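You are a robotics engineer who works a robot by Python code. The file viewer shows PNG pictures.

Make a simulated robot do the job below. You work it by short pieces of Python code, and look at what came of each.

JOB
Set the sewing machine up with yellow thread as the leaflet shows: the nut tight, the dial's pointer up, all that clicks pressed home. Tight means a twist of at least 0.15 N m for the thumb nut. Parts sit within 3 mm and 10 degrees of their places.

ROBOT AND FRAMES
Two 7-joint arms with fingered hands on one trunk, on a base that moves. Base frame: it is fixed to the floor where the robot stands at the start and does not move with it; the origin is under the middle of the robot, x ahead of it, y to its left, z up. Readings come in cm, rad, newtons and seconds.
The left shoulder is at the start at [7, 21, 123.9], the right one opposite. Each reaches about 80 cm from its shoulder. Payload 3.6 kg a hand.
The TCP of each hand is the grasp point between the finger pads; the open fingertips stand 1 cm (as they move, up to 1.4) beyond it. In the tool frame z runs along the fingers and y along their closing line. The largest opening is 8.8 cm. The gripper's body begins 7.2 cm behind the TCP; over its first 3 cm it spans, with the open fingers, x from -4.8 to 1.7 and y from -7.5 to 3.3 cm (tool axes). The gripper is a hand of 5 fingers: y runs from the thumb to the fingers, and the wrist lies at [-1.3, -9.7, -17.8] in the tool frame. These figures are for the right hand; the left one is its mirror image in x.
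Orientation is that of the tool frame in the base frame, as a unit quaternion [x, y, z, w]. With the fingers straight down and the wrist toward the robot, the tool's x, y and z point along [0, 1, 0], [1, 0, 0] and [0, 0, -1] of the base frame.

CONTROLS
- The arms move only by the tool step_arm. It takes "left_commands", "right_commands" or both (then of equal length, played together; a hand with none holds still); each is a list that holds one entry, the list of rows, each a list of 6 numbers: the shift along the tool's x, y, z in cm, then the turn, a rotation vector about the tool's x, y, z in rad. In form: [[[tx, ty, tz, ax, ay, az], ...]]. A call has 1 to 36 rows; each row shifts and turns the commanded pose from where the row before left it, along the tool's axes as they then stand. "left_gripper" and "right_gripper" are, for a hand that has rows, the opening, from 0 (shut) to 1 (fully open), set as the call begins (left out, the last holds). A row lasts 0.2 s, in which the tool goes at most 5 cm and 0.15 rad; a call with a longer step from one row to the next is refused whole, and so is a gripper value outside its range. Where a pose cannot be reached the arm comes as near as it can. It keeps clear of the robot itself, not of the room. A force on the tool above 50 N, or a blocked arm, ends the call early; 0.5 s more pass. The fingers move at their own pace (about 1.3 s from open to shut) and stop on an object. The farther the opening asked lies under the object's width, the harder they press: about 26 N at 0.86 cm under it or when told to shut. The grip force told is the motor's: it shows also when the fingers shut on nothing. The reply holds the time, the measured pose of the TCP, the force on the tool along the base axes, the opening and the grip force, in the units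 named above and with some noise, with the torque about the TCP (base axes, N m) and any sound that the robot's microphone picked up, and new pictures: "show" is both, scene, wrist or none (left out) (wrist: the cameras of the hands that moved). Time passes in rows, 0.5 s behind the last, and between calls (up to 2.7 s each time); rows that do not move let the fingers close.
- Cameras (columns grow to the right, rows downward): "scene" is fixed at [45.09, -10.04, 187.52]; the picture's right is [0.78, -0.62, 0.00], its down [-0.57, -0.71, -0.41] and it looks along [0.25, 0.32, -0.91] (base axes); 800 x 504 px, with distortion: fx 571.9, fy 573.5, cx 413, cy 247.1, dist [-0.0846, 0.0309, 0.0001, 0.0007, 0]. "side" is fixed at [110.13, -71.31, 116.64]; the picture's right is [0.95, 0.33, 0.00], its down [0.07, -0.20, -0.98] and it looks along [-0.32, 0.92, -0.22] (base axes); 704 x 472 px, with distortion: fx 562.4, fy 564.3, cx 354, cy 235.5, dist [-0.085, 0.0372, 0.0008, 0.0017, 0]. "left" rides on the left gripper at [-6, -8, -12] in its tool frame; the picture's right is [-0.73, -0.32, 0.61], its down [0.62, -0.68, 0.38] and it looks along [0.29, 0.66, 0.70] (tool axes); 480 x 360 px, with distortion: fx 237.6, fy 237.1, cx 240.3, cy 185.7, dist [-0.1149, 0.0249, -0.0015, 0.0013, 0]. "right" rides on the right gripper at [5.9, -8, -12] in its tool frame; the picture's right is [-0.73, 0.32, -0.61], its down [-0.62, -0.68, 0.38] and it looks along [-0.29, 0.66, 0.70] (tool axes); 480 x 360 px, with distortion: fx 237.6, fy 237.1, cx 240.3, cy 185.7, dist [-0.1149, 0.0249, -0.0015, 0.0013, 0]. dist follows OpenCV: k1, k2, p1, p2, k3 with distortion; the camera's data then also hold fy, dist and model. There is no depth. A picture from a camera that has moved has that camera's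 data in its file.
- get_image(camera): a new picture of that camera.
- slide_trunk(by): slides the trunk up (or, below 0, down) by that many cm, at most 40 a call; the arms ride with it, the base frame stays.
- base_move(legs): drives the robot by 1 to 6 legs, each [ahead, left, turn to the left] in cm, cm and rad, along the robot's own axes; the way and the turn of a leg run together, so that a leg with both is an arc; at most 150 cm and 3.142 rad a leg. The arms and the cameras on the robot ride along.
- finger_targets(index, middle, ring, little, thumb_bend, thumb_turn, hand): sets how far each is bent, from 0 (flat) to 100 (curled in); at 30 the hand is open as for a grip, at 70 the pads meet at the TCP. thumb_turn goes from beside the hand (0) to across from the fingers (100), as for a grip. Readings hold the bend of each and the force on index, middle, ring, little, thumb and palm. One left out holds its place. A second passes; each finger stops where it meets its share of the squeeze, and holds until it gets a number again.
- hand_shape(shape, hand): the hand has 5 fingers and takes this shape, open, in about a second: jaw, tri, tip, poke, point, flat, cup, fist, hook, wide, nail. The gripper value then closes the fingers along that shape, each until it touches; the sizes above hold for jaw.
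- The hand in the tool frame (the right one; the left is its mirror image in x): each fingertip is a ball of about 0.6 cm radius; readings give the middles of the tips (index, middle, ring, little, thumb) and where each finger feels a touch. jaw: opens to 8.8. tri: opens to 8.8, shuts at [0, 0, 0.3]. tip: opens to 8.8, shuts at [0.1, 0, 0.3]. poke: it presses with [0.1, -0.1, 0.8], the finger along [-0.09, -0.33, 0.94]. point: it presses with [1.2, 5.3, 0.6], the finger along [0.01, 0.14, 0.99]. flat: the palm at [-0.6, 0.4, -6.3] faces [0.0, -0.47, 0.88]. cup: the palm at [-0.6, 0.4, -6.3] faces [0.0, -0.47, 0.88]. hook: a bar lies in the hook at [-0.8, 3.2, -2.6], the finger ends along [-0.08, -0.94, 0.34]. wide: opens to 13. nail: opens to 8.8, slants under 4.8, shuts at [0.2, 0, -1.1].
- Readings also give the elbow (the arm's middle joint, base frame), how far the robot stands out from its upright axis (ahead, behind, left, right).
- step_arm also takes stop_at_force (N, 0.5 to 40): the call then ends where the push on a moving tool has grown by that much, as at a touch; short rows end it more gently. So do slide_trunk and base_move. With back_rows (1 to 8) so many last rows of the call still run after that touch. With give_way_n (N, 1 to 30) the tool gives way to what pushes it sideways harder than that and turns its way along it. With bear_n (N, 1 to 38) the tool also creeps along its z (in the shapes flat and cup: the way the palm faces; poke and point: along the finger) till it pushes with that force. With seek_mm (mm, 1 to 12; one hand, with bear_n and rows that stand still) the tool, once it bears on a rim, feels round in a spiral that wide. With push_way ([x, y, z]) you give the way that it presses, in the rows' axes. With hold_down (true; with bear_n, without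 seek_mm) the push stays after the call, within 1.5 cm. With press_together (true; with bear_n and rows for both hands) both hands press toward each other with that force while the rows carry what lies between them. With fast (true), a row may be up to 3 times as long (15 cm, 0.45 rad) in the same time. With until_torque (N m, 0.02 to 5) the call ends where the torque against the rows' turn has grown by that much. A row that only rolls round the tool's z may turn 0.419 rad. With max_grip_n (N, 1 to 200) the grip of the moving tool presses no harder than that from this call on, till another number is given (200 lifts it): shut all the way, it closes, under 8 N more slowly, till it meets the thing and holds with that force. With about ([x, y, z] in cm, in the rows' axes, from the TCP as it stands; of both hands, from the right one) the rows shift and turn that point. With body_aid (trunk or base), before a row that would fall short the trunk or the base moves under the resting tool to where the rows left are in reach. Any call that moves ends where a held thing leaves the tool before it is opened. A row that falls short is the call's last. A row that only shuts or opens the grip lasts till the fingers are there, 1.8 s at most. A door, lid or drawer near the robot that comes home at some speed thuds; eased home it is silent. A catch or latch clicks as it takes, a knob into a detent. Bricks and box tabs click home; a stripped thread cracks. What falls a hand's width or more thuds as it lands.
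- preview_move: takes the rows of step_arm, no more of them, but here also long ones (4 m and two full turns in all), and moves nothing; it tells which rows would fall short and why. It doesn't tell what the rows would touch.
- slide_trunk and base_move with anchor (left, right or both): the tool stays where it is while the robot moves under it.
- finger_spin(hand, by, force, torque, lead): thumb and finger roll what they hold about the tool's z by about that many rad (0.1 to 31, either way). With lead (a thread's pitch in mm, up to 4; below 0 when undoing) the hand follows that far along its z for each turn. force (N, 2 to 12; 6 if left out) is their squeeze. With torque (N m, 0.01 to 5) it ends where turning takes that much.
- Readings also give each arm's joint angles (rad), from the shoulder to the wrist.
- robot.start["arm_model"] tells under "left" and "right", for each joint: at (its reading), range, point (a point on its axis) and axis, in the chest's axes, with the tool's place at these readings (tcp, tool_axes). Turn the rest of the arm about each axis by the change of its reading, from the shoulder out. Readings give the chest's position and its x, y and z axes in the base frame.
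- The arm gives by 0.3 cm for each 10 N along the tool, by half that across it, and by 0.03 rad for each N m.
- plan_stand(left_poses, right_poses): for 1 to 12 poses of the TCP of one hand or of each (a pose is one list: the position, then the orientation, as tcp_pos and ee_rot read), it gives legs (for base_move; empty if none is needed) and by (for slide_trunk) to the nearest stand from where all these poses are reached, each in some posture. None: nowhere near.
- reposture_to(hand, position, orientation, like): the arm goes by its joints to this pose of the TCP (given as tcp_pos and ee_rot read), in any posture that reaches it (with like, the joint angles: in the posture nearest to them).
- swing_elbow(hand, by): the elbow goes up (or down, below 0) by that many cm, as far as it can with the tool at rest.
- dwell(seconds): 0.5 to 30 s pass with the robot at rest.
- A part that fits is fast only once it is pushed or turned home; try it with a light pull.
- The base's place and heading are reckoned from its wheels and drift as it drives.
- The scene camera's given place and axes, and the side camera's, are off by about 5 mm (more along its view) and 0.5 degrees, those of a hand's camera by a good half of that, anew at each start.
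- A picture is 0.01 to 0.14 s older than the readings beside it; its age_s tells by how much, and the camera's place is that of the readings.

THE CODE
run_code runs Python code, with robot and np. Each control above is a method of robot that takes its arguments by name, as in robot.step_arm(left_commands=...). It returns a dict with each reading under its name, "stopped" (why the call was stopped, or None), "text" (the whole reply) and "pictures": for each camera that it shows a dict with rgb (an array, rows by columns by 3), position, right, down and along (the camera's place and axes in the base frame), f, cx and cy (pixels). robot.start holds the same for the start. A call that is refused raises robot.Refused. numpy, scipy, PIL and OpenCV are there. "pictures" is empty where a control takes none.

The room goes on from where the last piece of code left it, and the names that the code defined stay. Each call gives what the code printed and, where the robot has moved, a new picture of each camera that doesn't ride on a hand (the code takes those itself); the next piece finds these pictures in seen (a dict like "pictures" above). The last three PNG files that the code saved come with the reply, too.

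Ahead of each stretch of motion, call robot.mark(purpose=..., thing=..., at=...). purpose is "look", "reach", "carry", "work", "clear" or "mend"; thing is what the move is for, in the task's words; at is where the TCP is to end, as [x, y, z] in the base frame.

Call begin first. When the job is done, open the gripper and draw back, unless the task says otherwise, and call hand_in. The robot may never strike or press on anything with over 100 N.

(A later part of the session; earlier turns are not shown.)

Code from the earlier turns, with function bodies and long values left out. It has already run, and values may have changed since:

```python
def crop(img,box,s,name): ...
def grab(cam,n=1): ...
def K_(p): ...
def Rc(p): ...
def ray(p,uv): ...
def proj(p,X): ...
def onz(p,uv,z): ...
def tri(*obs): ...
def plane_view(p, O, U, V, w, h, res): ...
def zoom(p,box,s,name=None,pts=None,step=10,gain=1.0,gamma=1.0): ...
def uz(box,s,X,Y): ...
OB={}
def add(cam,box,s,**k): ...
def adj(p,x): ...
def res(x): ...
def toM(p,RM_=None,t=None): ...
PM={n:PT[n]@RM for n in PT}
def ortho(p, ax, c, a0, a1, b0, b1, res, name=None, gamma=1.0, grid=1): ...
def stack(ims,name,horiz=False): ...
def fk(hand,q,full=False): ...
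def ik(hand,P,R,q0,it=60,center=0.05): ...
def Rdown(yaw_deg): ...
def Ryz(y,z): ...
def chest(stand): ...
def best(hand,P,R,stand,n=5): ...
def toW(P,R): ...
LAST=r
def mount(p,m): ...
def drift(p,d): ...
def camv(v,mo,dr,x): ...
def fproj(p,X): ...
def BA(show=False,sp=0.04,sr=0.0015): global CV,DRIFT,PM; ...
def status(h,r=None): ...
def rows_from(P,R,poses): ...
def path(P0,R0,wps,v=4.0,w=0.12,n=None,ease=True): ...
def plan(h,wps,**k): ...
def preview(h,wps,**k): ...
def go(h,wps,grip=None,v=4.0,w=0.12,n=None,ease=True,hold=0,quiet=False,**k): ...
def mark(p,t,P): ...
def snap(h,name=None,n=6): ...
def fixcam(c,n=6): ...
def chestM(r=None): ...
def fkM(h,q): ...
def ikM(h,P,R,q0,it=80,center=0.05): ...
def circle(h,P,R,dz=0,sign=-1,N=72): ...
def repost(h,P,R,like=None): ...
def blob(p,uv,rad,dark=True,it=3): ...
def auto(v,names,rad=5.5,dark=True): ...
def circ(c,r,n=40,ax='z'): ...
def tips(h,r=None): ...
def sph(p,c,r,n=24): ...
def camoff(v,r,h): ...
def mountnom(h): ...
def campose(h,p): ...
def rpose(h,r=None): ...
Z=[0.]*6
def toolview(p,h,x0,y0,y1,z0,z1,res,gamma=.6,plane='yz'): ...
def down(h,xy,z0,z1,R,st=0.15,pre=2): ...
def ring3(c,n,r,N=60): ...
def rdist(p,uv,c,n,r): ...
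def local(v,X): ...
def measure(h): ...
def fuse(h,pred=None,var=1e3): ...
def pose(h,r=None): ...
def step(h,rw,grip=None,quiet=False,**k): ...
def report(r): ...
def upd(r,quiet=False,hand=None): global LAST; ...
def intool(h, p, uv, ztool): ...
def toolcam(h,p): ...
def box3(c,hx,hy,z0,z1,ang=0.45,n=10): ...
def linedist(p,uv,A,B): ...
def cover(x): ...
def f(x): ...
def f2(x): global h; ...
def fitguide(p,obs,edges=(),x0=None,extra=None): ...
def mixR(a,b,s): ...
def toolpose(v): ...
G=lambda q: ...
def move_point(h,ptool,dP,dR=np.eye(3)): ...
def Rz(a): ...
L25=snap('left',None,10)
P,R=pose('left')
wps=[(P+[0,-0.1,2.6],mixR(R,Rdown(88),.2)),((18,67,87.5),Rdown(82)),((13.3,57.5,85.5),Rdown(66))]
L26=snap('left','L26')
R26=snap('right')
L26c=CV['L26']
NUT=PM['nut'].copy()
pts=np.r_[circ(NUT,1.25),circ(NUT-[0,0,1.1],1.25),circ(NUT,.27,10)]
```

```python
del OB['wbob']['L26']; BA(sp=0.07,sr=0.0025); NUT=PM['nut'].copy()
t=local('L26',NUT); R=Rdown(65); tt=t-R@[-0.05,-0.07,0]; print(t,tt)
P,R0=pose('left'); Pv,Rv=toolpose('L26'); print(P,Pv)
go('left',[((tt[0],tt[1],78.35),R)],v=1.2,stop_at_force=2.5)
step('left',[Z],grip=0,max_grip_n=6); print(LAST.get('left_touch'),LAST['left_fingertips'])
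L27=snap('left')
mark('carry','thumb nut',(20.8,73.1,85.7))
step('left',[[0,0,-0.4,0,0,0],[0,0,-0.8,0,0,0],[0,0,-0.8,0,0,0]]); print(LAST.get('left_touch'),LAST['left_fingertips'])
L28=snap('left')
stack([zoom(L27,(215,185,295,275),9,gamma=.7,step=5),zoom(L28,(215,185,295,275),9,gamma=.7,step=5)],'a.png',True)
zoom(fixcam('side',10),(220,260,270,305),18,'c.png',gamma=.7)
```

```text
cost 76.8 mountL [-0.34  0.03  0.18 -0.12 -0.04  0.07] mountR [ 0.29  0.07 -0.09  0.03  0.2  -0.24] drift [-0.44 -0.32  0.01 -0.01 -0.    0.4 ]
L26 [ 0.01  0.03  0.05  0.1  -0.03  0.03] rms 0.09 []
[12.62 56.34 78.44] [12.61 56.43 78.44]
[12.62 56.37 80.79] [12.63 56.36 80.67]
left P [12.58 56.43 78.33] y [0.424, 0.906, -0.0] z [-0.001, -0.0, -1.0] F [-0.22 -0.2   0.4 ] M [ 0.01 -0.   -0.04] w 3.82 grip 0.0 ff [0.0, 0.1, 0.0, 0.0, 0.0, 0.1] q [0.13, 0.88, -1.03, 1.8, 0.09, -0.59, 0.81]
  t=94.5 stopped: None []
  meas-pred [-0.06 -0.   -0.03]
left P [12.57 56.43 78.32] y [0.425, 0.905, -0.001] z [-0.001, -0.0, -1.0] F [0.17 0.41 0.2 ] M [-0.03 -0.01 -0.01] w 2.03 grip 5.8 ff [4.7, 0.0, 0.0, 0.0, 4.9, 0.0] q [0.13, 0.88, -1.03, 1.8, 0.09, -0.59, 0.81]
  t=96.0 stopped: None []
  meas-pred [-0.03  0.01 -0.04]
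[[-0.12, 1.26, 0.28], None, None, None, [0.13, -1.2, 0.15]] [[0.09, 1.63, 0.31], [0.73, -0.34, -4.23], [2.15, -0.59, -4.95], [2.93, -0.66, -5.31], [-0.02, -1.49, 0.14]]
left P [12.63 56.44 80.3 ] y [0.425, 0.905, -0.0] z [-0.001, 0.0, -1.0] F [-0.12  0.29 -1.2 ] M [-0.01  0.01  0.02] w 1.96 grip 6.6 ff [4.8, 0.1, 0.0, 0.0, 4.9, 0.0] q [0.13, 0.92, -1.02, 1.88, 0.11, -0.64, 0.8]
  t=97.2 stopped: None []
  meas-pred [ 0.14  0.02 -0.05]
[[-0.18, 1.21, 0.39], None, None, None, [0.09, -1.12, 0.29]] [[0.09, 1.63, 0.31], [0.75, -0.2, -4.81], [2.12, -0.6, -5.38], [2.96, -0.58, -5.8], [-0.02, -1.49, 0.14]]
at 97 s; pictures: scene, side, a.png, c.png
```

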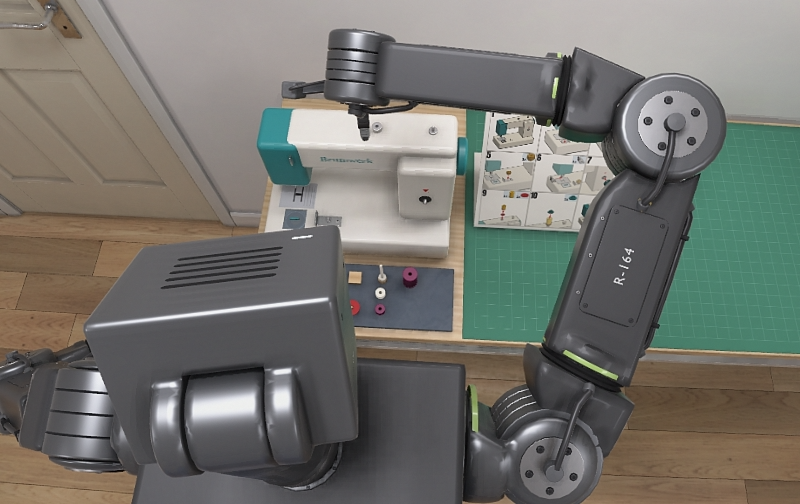

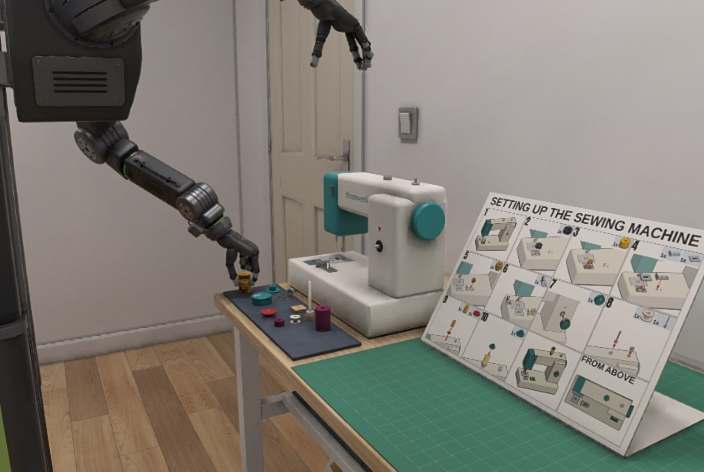

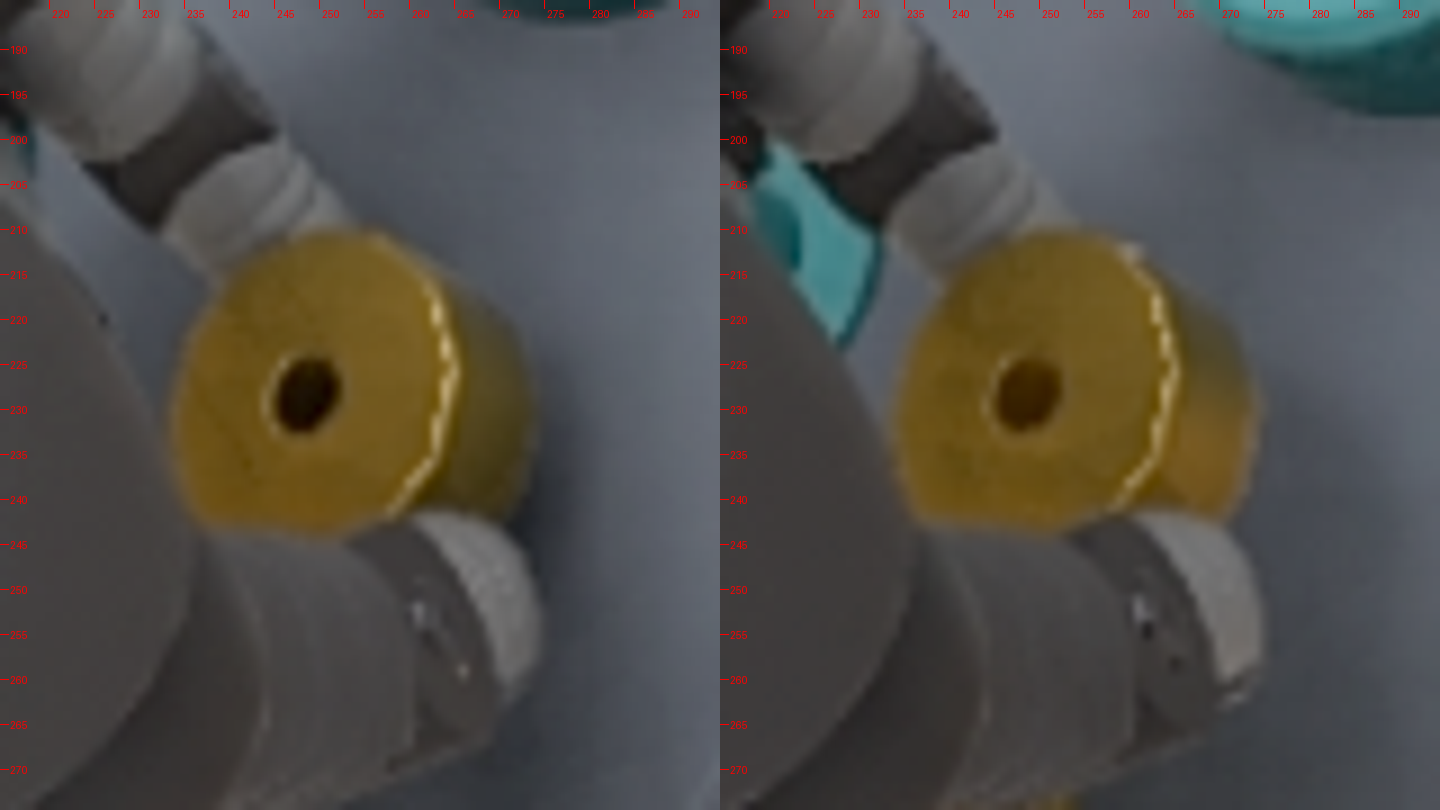

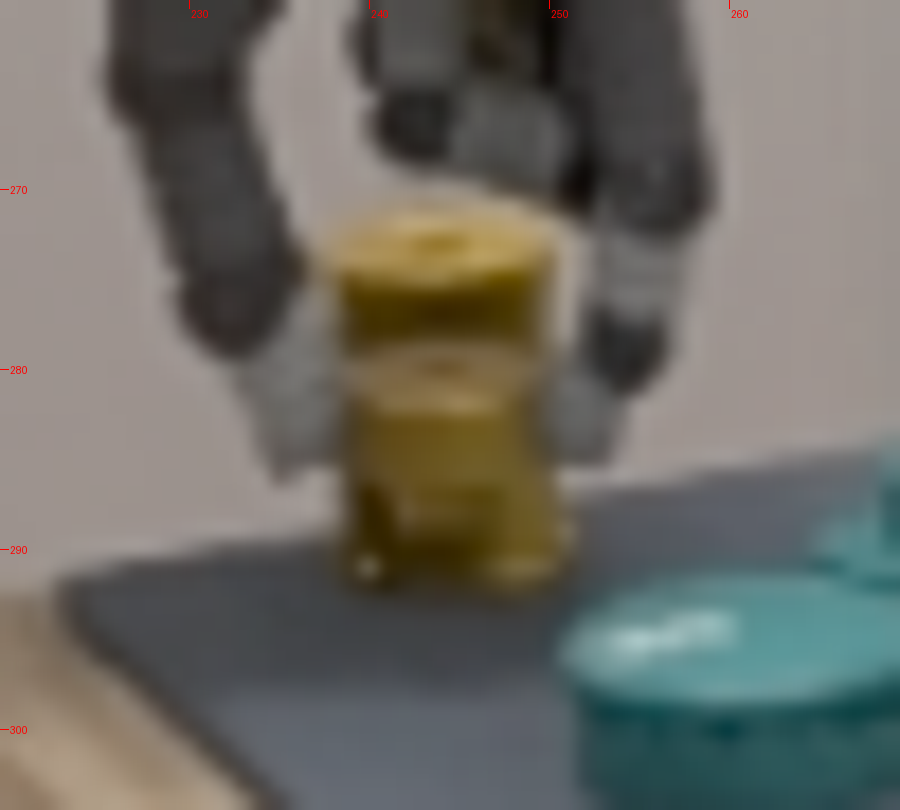

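```python
hb=blob(L28,(248.7,228.3),7); ob=intool('left',L28,hb,-0.15); print(hb,ob)
R=Rdown(106); ST=PM['studtop'].copy(); t=ST-R@ob
wps=[((13,57.2,83.5),Rdown(68)),((17,64.5,88),Rdown(88)),((t[0]-0.3,t[1]-1.5,88.3),Rdown(104)),((t[0],t[1],87.45),R)]
preview('left',wps,v=2.8)
go('left',wps,v=2.8); print(LAST.get('left_touch'))
L29=snap('left','L29',10)
zoom(L29,(0,0,480,360),3,'a.png',pts=fproj(L29,np.array(list(PM.values()))),step=20)
zoom(L29,(220,185,340,285),10,'b.png',gamma=.9,step=5)
zoom(fixcam('side',12),(305,235,350,278),22,'c.png',gamma=.8,step=5)
```

```text
(np.float64(248.7666317462876), np.float64(228.4155343892899)) [ 0.1   0.11 -0.15]
11 rows: every row is in reach
left fingertips at the last pose, as now bent (base frame): [[64.7, 42.3, 87.2], [63.3, 41.0, 92.4], [61.8, 41.2, 92.9], [61.0, 41.6, 93.3], [63.3, 39.4, 87.3]]
left P [21.03 72.86 87.32] y [-0.276, 0.961, -0.003] z [-0.001, -0.003, -1.0] F [-0.66 -0.31  0.  ] M [-0.02 -0.04  0.02] w 1.96 grip 6.3 ff [4.8, 0.1, 0.0, 0.0, 4.8, 0.0] q [0.46, 0.35, -0.88, 1.57, -0.01, -1.33, 1.15]
  t=99.9 stopped: None []
  meas-pred [ 0.11 -0.12 -0.14]
[[-0.19, 1.24, 0.3], None, None, None, [0.16, -1.13, 0.32]]
at 100 s; pictures: scene, side, a.png, b.png, c.png
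```

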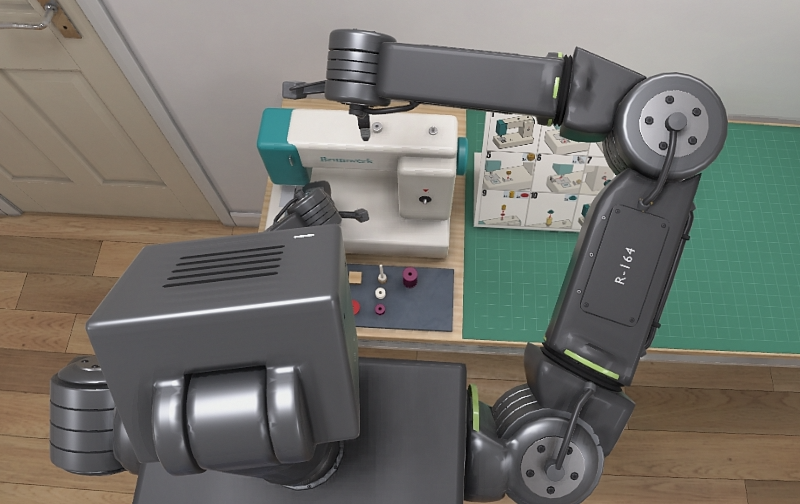

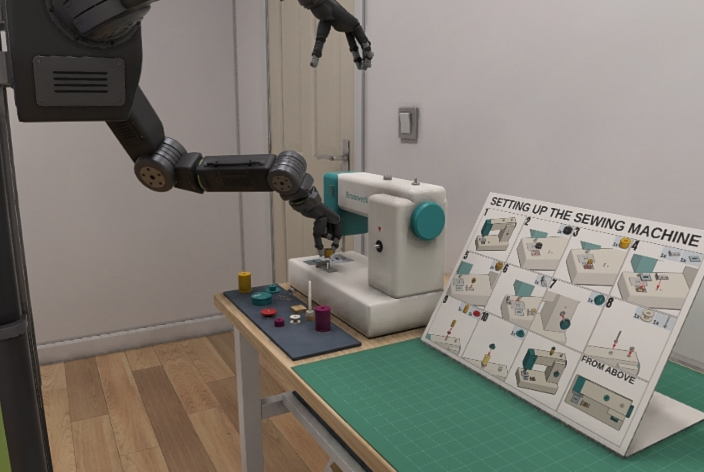

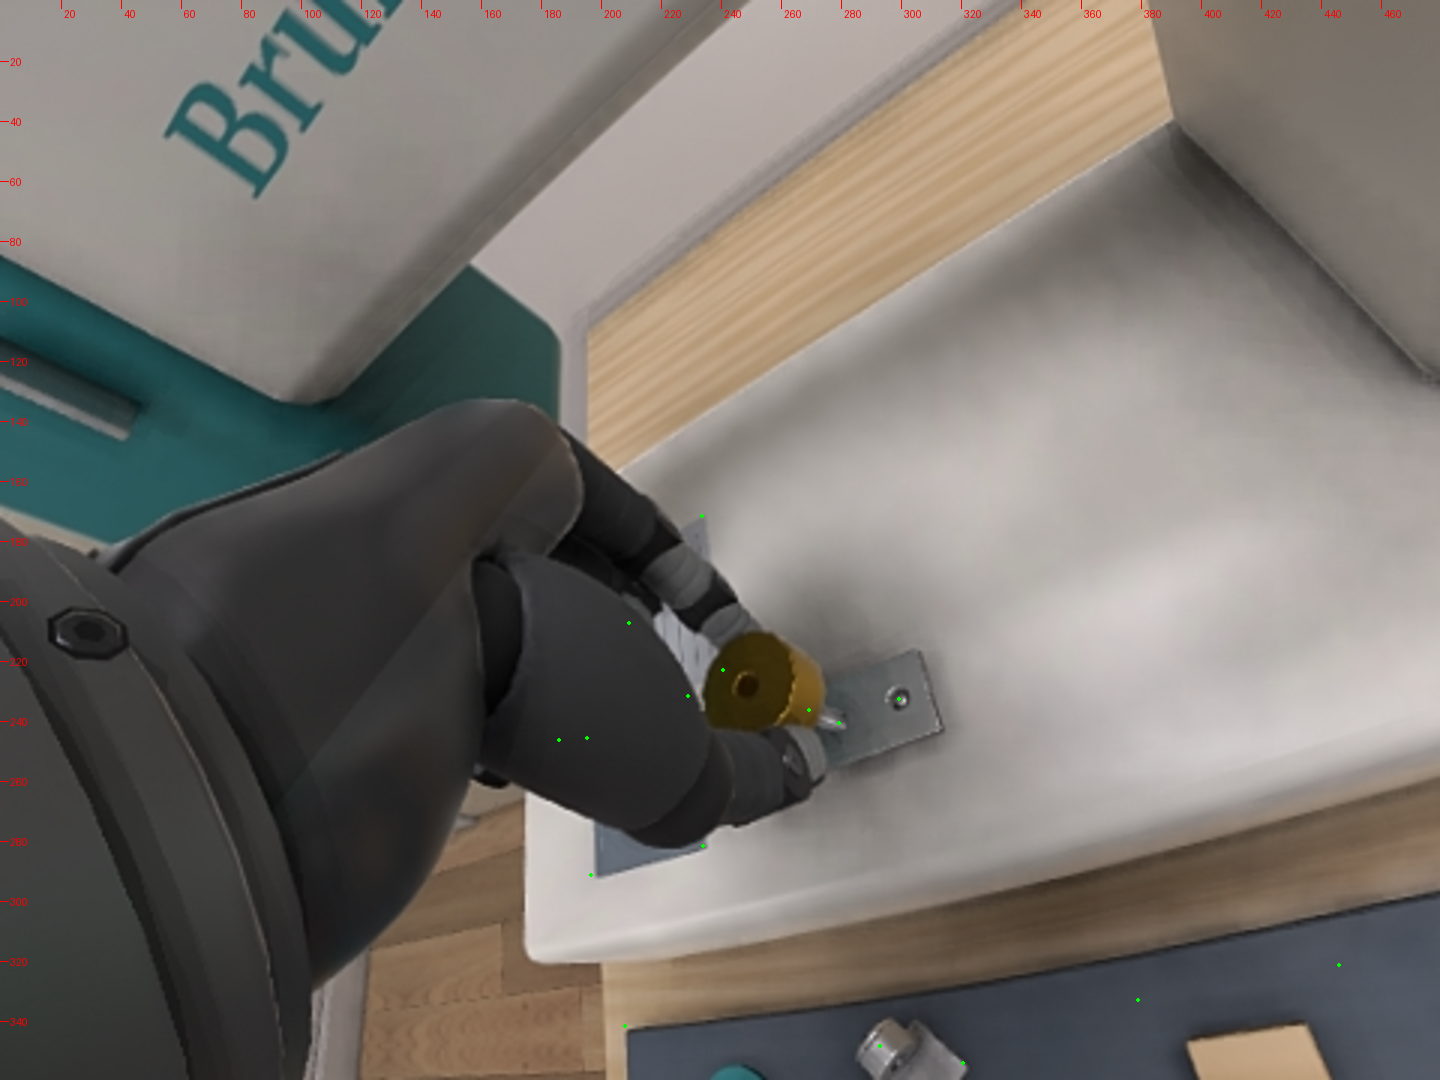

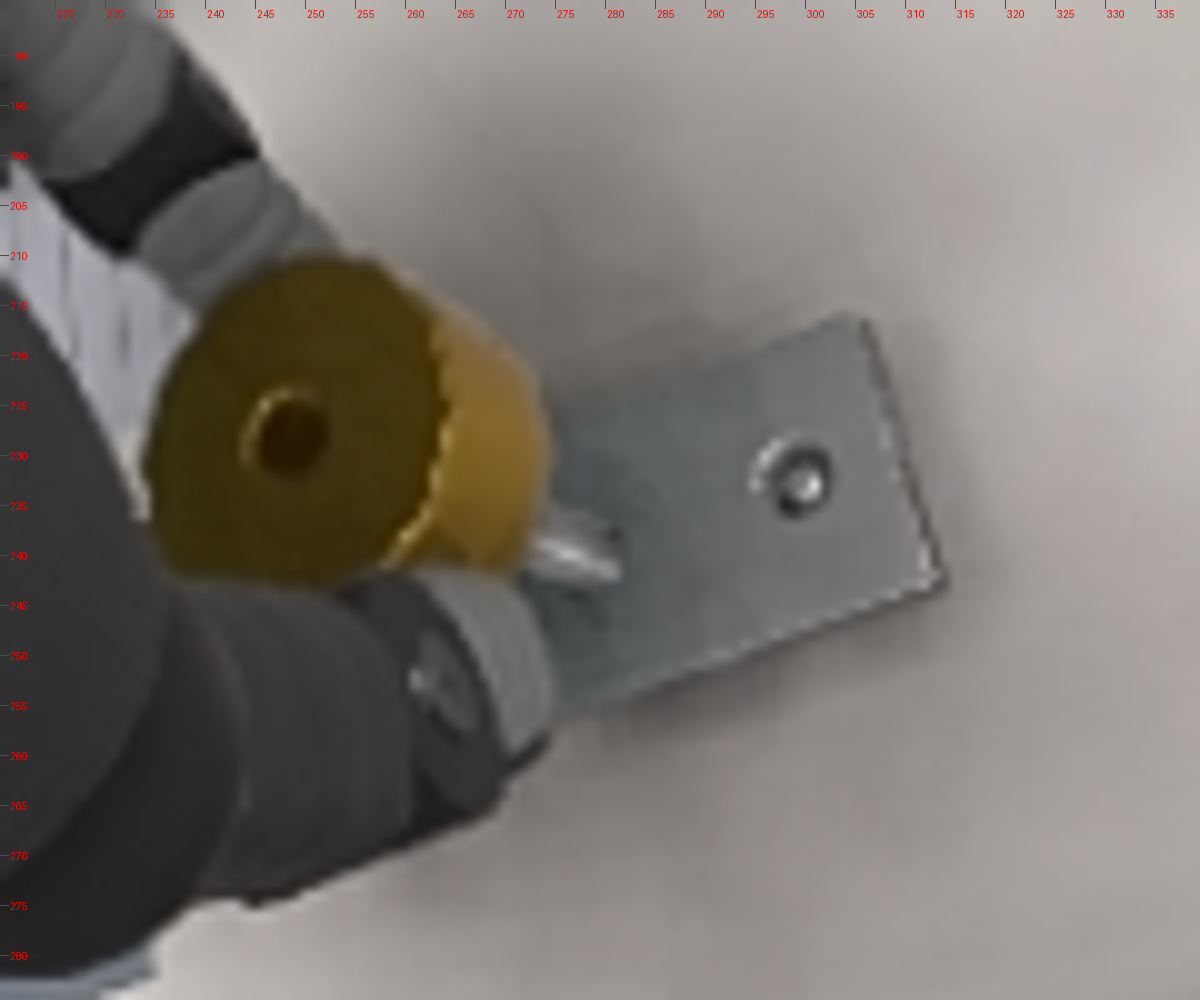

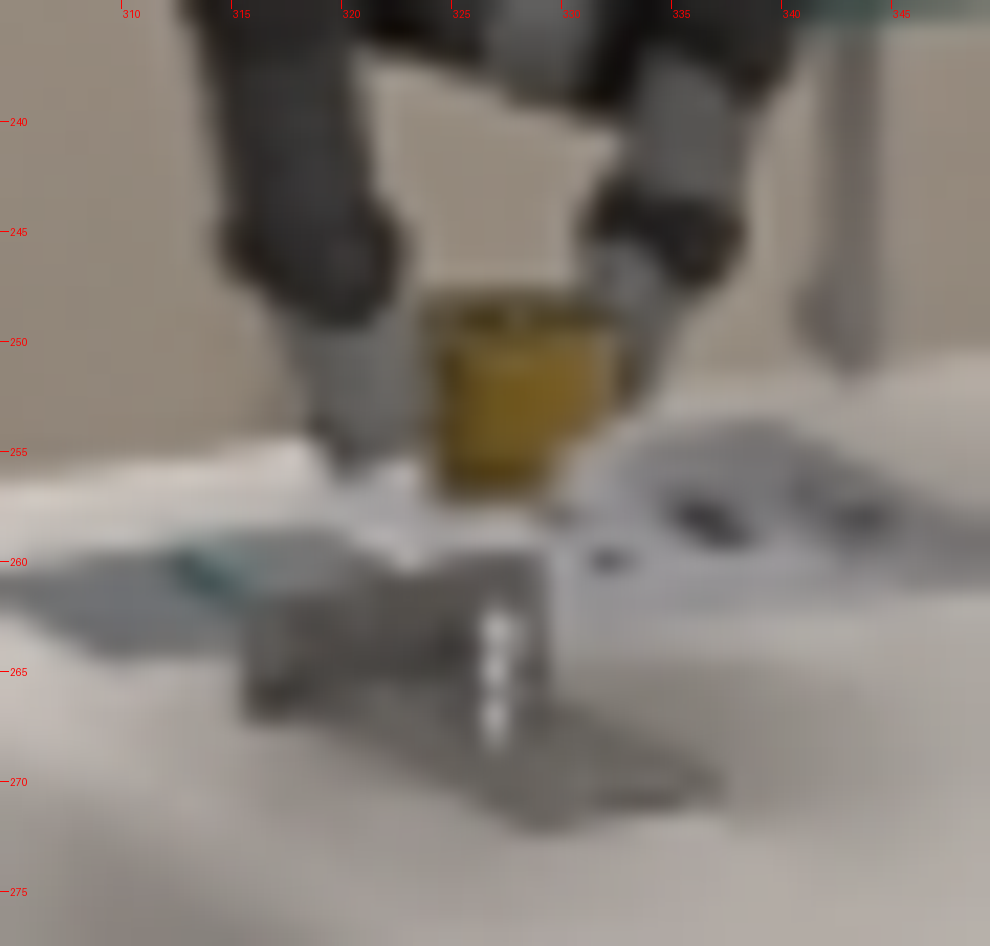

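```python
add('L29',(220,185),10,lpin=(797,482)); add('L29',(0,0),3,npBR=(704,517),matBL=(627,1029),wFL=(594,879),wFR=(707,849))
BA(sp=0.07,sr=0.0025); Pv,Rv=toolpose('L29'); print(Pv,pose('left')[0])
hb=uz((220,185),10,291,436)
for zt in (-0.05,-0.15,-0.25):
    ob=intool('left',L29,hb,zt); c=Pv+Rv@ob; print(zt,ob,c,PM['studtop']-c)
ob=intool('left',L29,hb,-0.15); c=Pv+Rv@ob
pts=np.r_[circ(c,1.22),circ(c-[0,0,1.1],1.22),circ(c-[0,0,1.8],.7,20),circ(PM['studtop'],.25,10),circ(PM['studtop']-[0,0,1.15],.25,10)]
D29=fixcam('side',12)
stack([zoom(CV['L29'],(228,200,308,260),10,pts=fproj(CV['L29'],pts)),zoom(D29,(312,240,342,275),18,pts=fproj(D29,pts))],'a.png',True)
```

```text
cost 80.7 mountL [-0.34  0.02  0.18 -0.11 -0.04  0.08] mountR [ 0.29  0.08 -0.09  0.02  0.2  -0.24] drift [-0.45 -0.32  0.01 -0.01 -0.    0.41]
L29 [-0.01  0.02  0.02  0.04  0.09 -0.12] rms 0.33 []
[21.12 72.78 87.31] [21.03 72.86 87.32]
-0.05 [ 0.15  0.21 -0.05] [20.92 72.94 87.36] [-0.11  0.11 -2.88]
-0.15 [ 0.1   0.14 -0.15] [20.99 72.89 87.46] [-0.18  0.16 -2.98]
-0.25 [ 0.05  0.07 -0.25] [21.05 72.84 87.56] [-0.24  0.21 -3.08]
at 100 s; pictures: a.png
```

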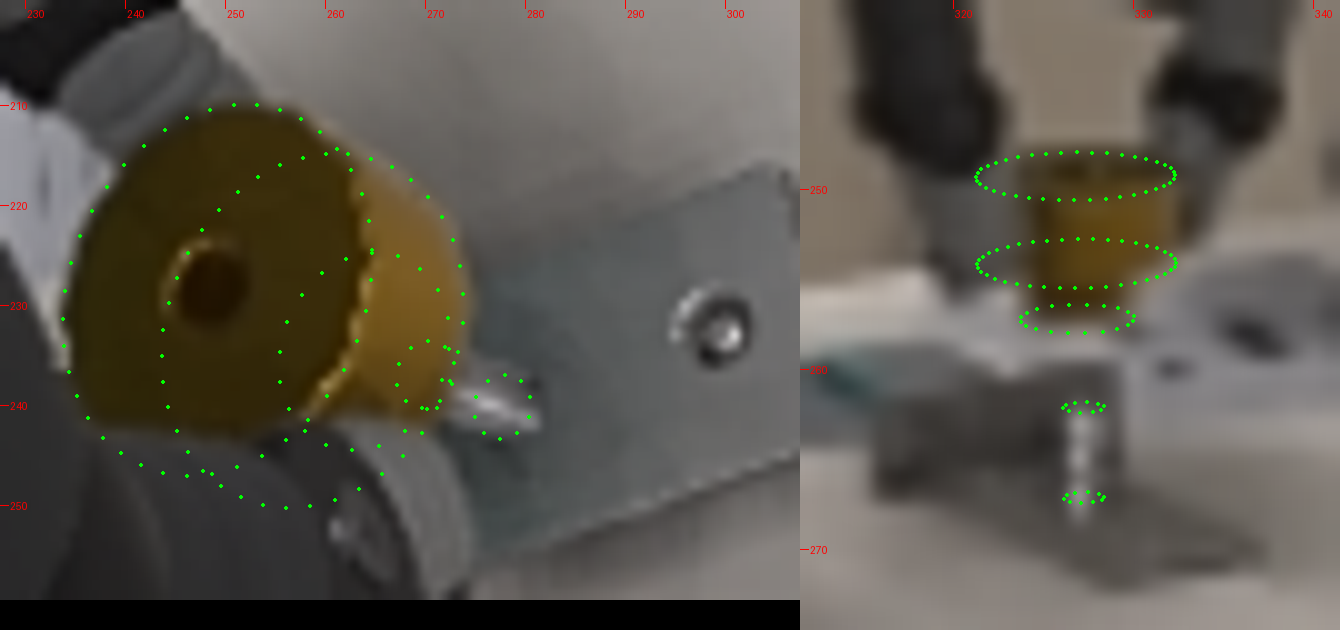

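```python
P,R=pose('left')
step('left',down('left',(P[0]-0.21,P[1]+0.17),P[2]-0.9,P[2]-2.6,R,st=0.1,pre=3),stop_at_force=2); print(LAST.get('left_touch'))
L30=snap('left',None,10)
stack([zoom(L30,(220,185,320,275),8,gamma=.9,step=5),zoom(fixcam('side',12),(310,240,345,278),19,gamma=.8,step=5)],'a.png',True)
```

```text
left P [20.78 73.12 84.89] y [-0.275, 0.961, -0.001] z [-0.002, -0.002, -1.0] F [-0.1   0.71  0.9 ] M [-0.01 -0.02 -0.01] w 1.95 grip 6.1 ff [5.1, 0.0, 0.0, 0.0, 4.8, 0.1] q [0.45, 0.33, -0.89, 1.49, -0.04, -1.26, 1.16]
  t=104.1 stopped: None []
  meas-pred [-0.08  0.16  0.3 ]
[[-0.1, 1.25, 0.29], None, None, None, [0.1, -1.31, 0.24]]
at 104 s; pictures: scene, side, a.png
```

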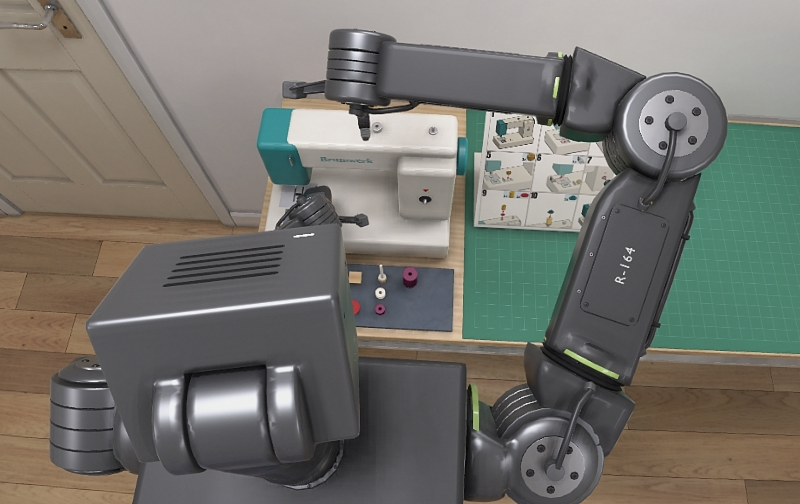

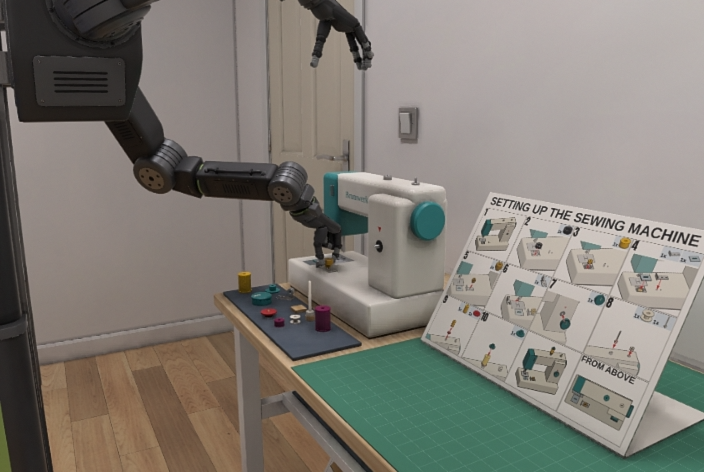

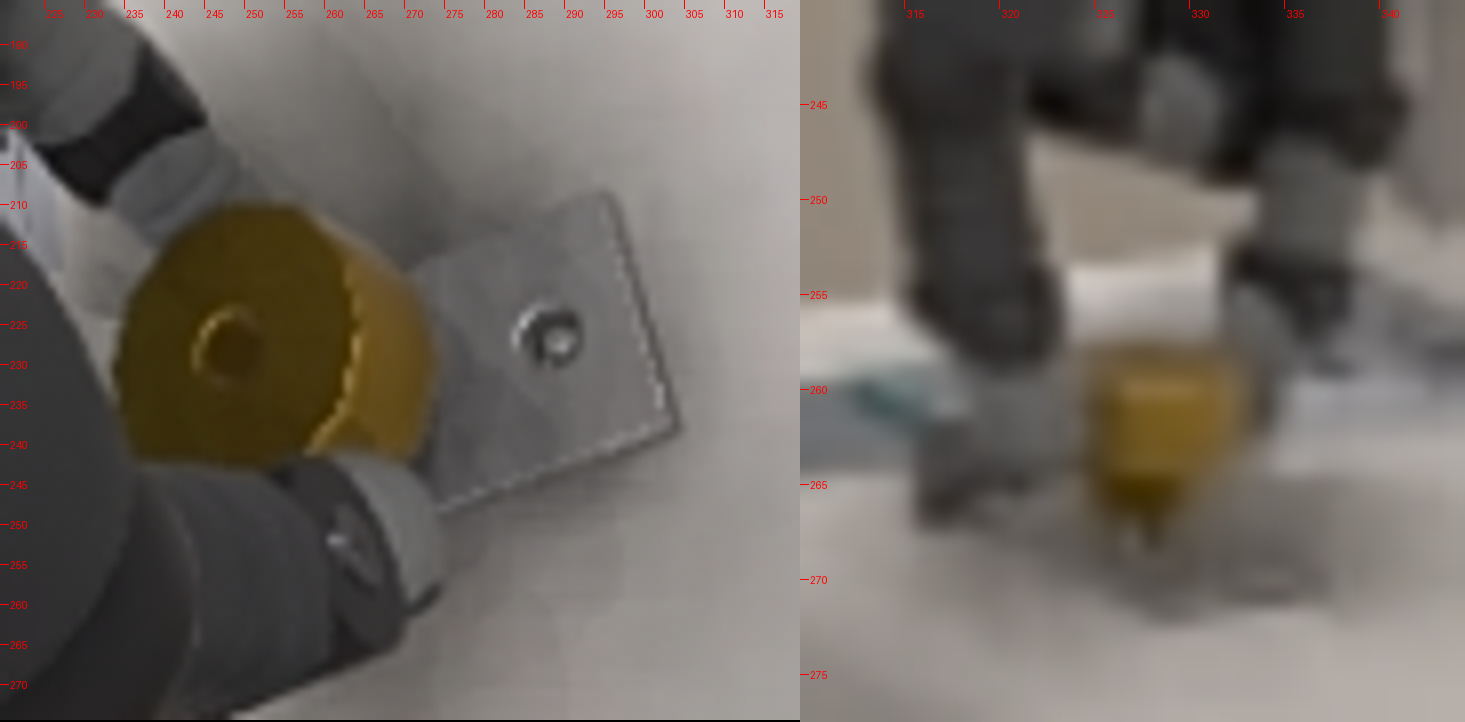

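```python
mark('work','thumb nut',pose('left')[0]-[0,0,0.3])
step('left',[Z]*4,bear_n=3); print(LAST.get('left_touch'),LAST.get('left_mean force'))
D=fixcam('side',12)
r=robot.finger_spin(hand='left',by=12,force=7,torque=0.2,lead=0.8); upd(r,hand='left'); print(r['text'])
L31=snap('left',None,10)
stack([zoom(D,(310,240,345,278),14,gamma=.8,step=5),zoom(fixcam('side',12),(310,240,345,278),14,gamma=.8,step=5),zoom(L31,(220,185,320,275),6,gamma=.9,step=5)],'a.png',True)
```

```text
left P [20.75 73.2  84.97] y [-0.274, 0.962, -0.0] z [-0.002, -0.001, -1.0] F [ 0.01 -0.92  2.1 ] M [ 0.02  0.02 -0.04] w 1.97 grip 6.1 ff [5.2, 0.0, 0.1, 0.0, 5.3, 0.0] q [0.45, 0.33, -0.88, 1.49, -0.04, -1.25, 1.16]
  t=105.0 stopped: None []
  meas-pred [-0.03  0.08  0.09]
[[-0.14, 1.18, 0.29], None, None, None, [0.06, -1.23, 0.17]] [-0.06, 0.35, 1.92]
left P [20.74 73.12 84.74] y [-0.275, 0.961, -0.002] z [-0.002, -0.003, -1.0] F [-0.55  0.32 -0.2 ] M [ 0.01  0.01 -0.02] w 2.79 grip 0.2 ff [0.0, 0.0, 0.0, 0.0, 0.0, 0.1] q [0.45, 0.33, -0.89, 1.48, -0.04, -1.25, 1.16]
  t=144.9 stopped: None ['fingers rolled: 11.956', 'strokes: 20']
clock: 144.9
left_tcp_pos: [64.01, 41.12, 84.87]
left_ee_rot: [0.221, 0.975, -0.001, -0.001]
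left_wrist_force: [-0.2, 0.6, -0.2]
left_moment: [0.01, 0.0, -0.02]
left_width: 2.79
left_finger_force: 0.2
left_shape: tip
left_bend: [56.0, 95.0, 96.0, 98.0, 58.0, 100.0]
left_finger forces: [0.0, 0.0, 0.0, 0.0, 0.0, 0.1]
left_fingertips: [[-0.02, 1.93, 0.3], [0.63, -0.31, -4.34], [2.12, -0.62, -4.82], [3.01, -0.56, -5.36], [0.02, -2.09, 0.19]]
left_joint angles: [0.449, 0.33, -0.887, 1.484, -0.04, -1.25, 1.162]
left_elbow: [29.58, 29.03, 105.88]
right_tcp_pos: [70.55, 31.28, 126.02]
right_ee_rot: [0.353, 0.936, -0.001, 0.001]
right_wrist_force: [-0.3, 0.4, -0.2]
right_moment: [0.03, 0.02, -0.04]
right_width: 8.77
right_finger_force: 0.1
right_shape: jaw
right_bend: [30.0, 30.0, 30.0, 30.0, 30.0, 97.0]
right_finger forces: [0.1, 0.1, 0.0, 0.0, 0.0, 0.1]
right_fingertips: [[0.46, 4.91, 0.21], [-0.89, 4.94, 0.29], [-2.33, 4.94, -0.01], [-3.62, 4.85, -1.63], [0.0, -5.1, 0.13]]
right_joint angles: [2.049, 0.391, -1.721, 1.869, -1.785, 1.415, -1.635]
right_elbow: [81.61, -1.03, 145.1]
trunk travel left (down, up): [-85.6, 8.4]
robot x, y, heading: [36.71, -5.69, 0.848]
stands out: [57.4, 26.7, 36.5, 36.0]
chest position: [37.16, -5.91, 132.06]
chest axes: [[0.6617, 0.7498, -0.0028], [-0.7498, 0.6617, -0.0001], [0.0018, 0.0022, 1.0]]
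fingers rolled: 11.956
strokes: 20
at 145 s; pictures: scene, side, a.png
```

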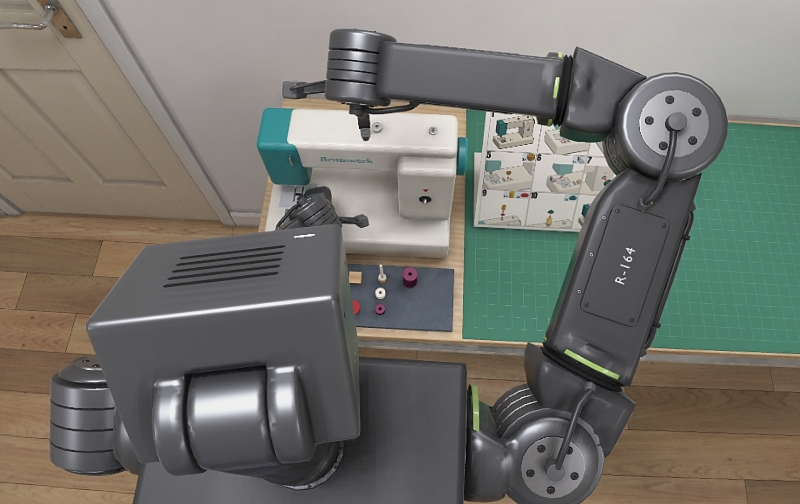

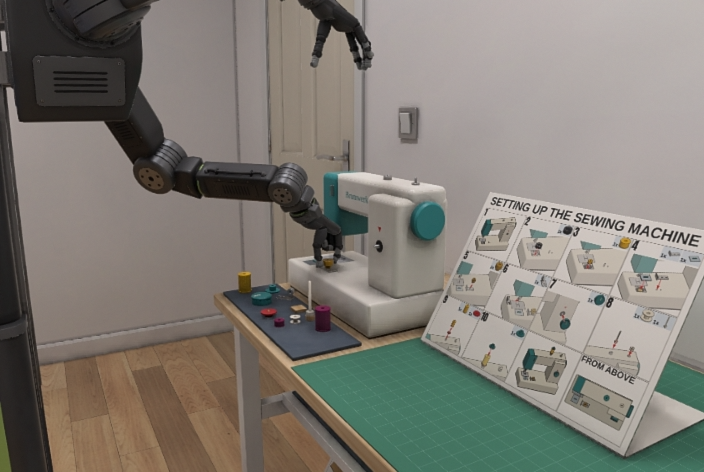

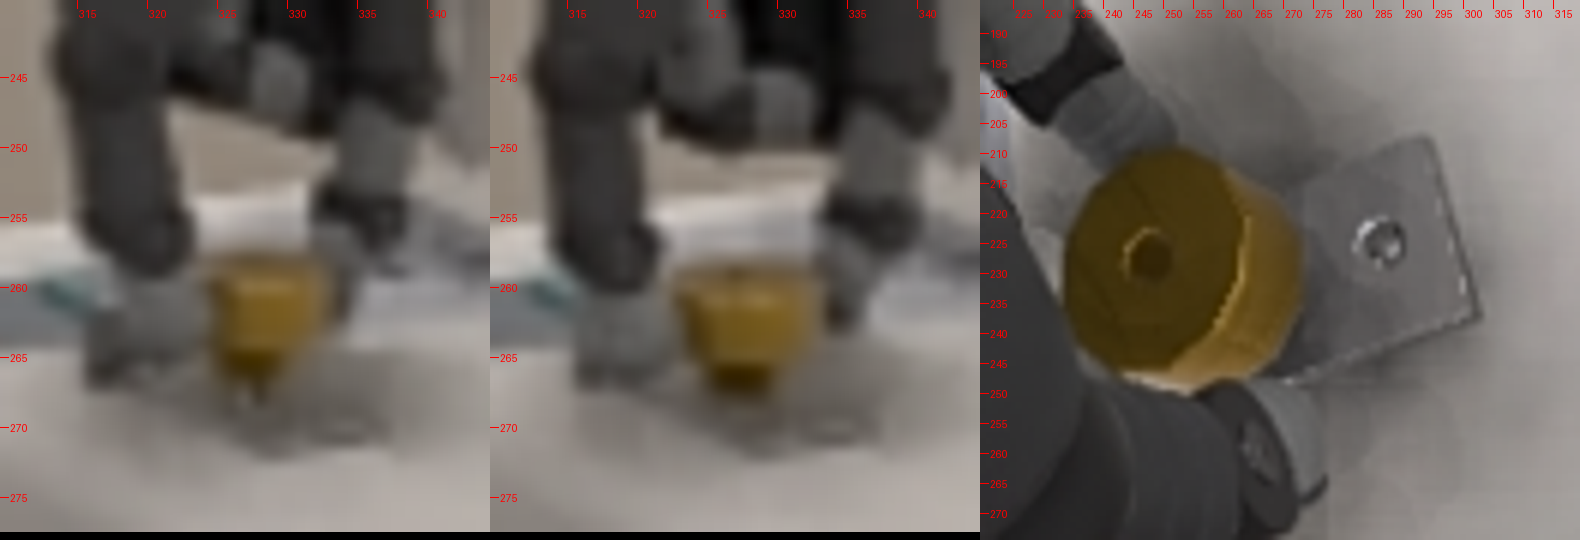

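```python
r=robot.finger_spin(hand='left',by=15,force=7,torque=0.2,lead=0.8); upd(r,hand='left'); print(r['text'][-400:])
L32=snap('left',None,10)
stack([zoom(fixcam('side',12),(310,240,345,278),18,gamma=.8,step=5),zoom(L32,(220,185,320,275),8,gamma=.9,step=5)],'a.png',True)
```

```text
left P [20.86 73.32 84.9 ] y [0.426, 0.905, -0.005] z [-0.006, -0.002, -1.0] F [ 0.47 -0.38 -0.2 ] M [ 0.    0.   -0.02] w 2.53 grip 0.1 ff [0.2, 0.1, 0.0, 0.1, 0.4, 0.1] q [0.54, 0.52, -0.98, 1.48, 0.48, -0.83, 0.42]
  t=207.1 stopped: the twist at the wrist rose to the torque asked for ['fingers rolled: 13.561', 'strokes: 22']
, 1.415, -1.635]
right_elbow: [81.61, -1.03, 145.1]
trunk travel left (down, up): [-85.6, 8.4]
robot x, y, heading: [36.71, -5.69, 0.848]
stands out: [57.7, 26.7, 42.1, 35.9]
chest position: [37.14, -5.89, 132.06]
chest axes: [[0.6617, 0.7497, -0.0028], [-0.7497, 0.6617, -0.0004], [0.0016, 0.0024, 1.0]]
fingers rolled: 13.561
strokes: 22
stopped: the twist at the wrist rose to the torque asked for
at 207 s; pictures: scene, side, a.png
```

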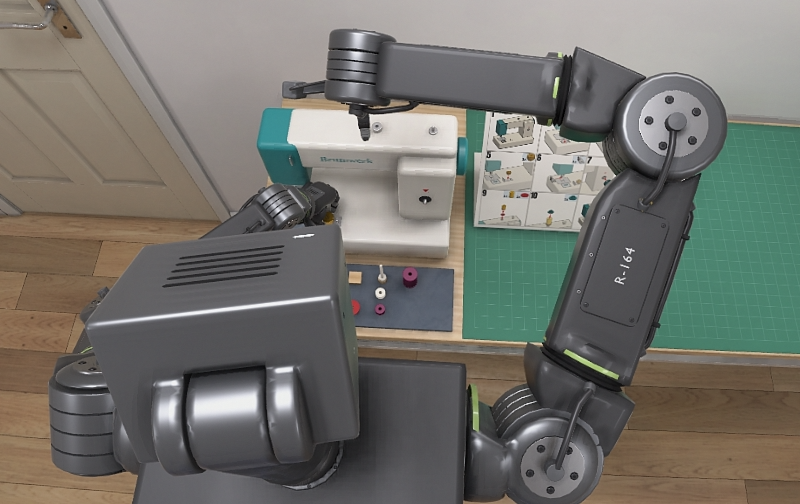

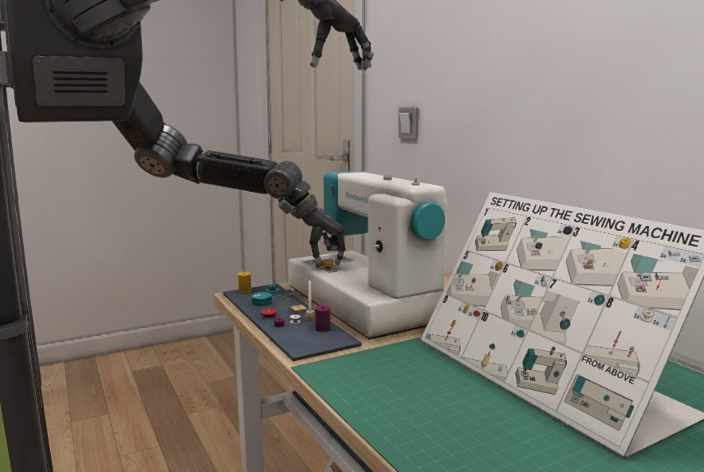

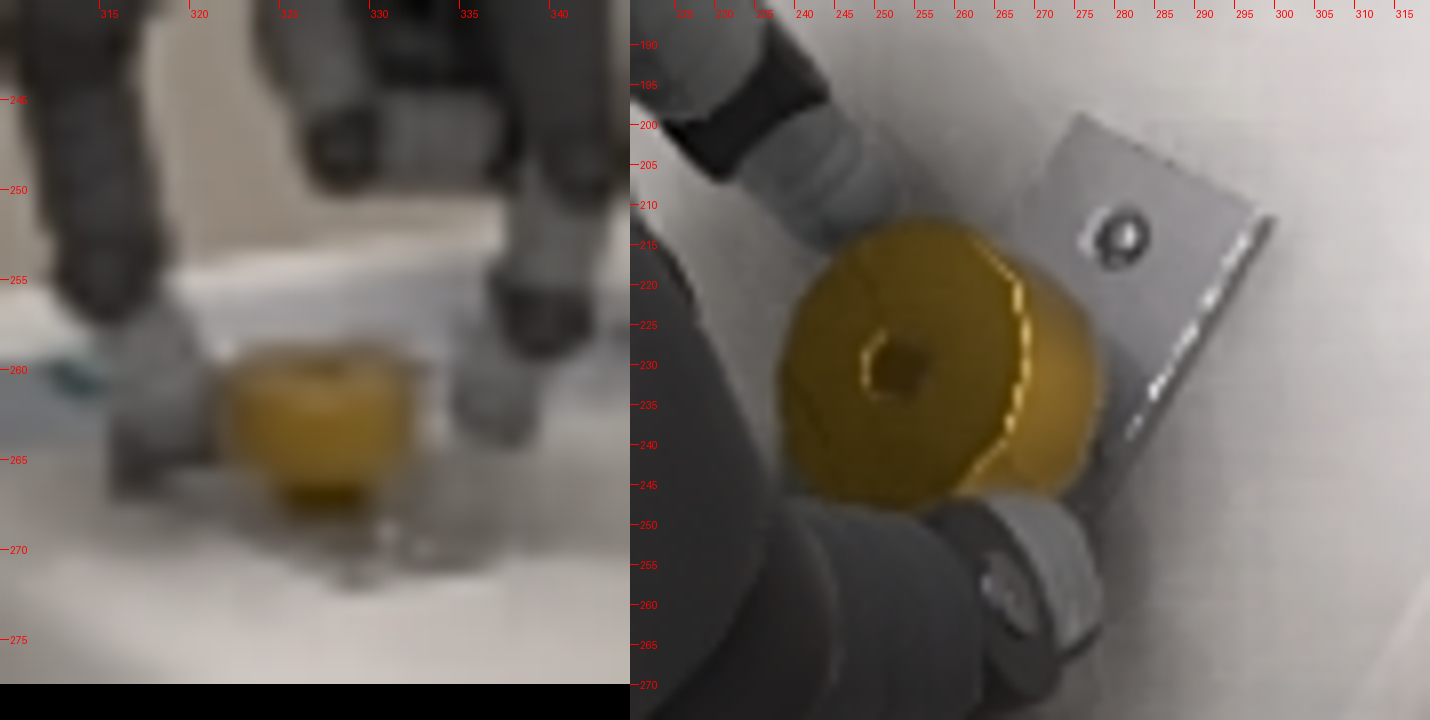

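```python
R33=snap('right',None,10); S33=fixcam('scene',10)
stack([zoom(R33,(0,130,130,260),6,gamma=.6),zoom(S33,(255,150,355,245),8,gamma=.6)],'a.png',True)
zoom(fixcam('side',10),(280,190,370,280),12,'b.png',gamma=.6)
print(LAST.get('left_touch'))
```

```text
[None, None, None, None, [-0.13, -1.45, 0.17]]
at 207 s; pictures: a.png, b.png
```

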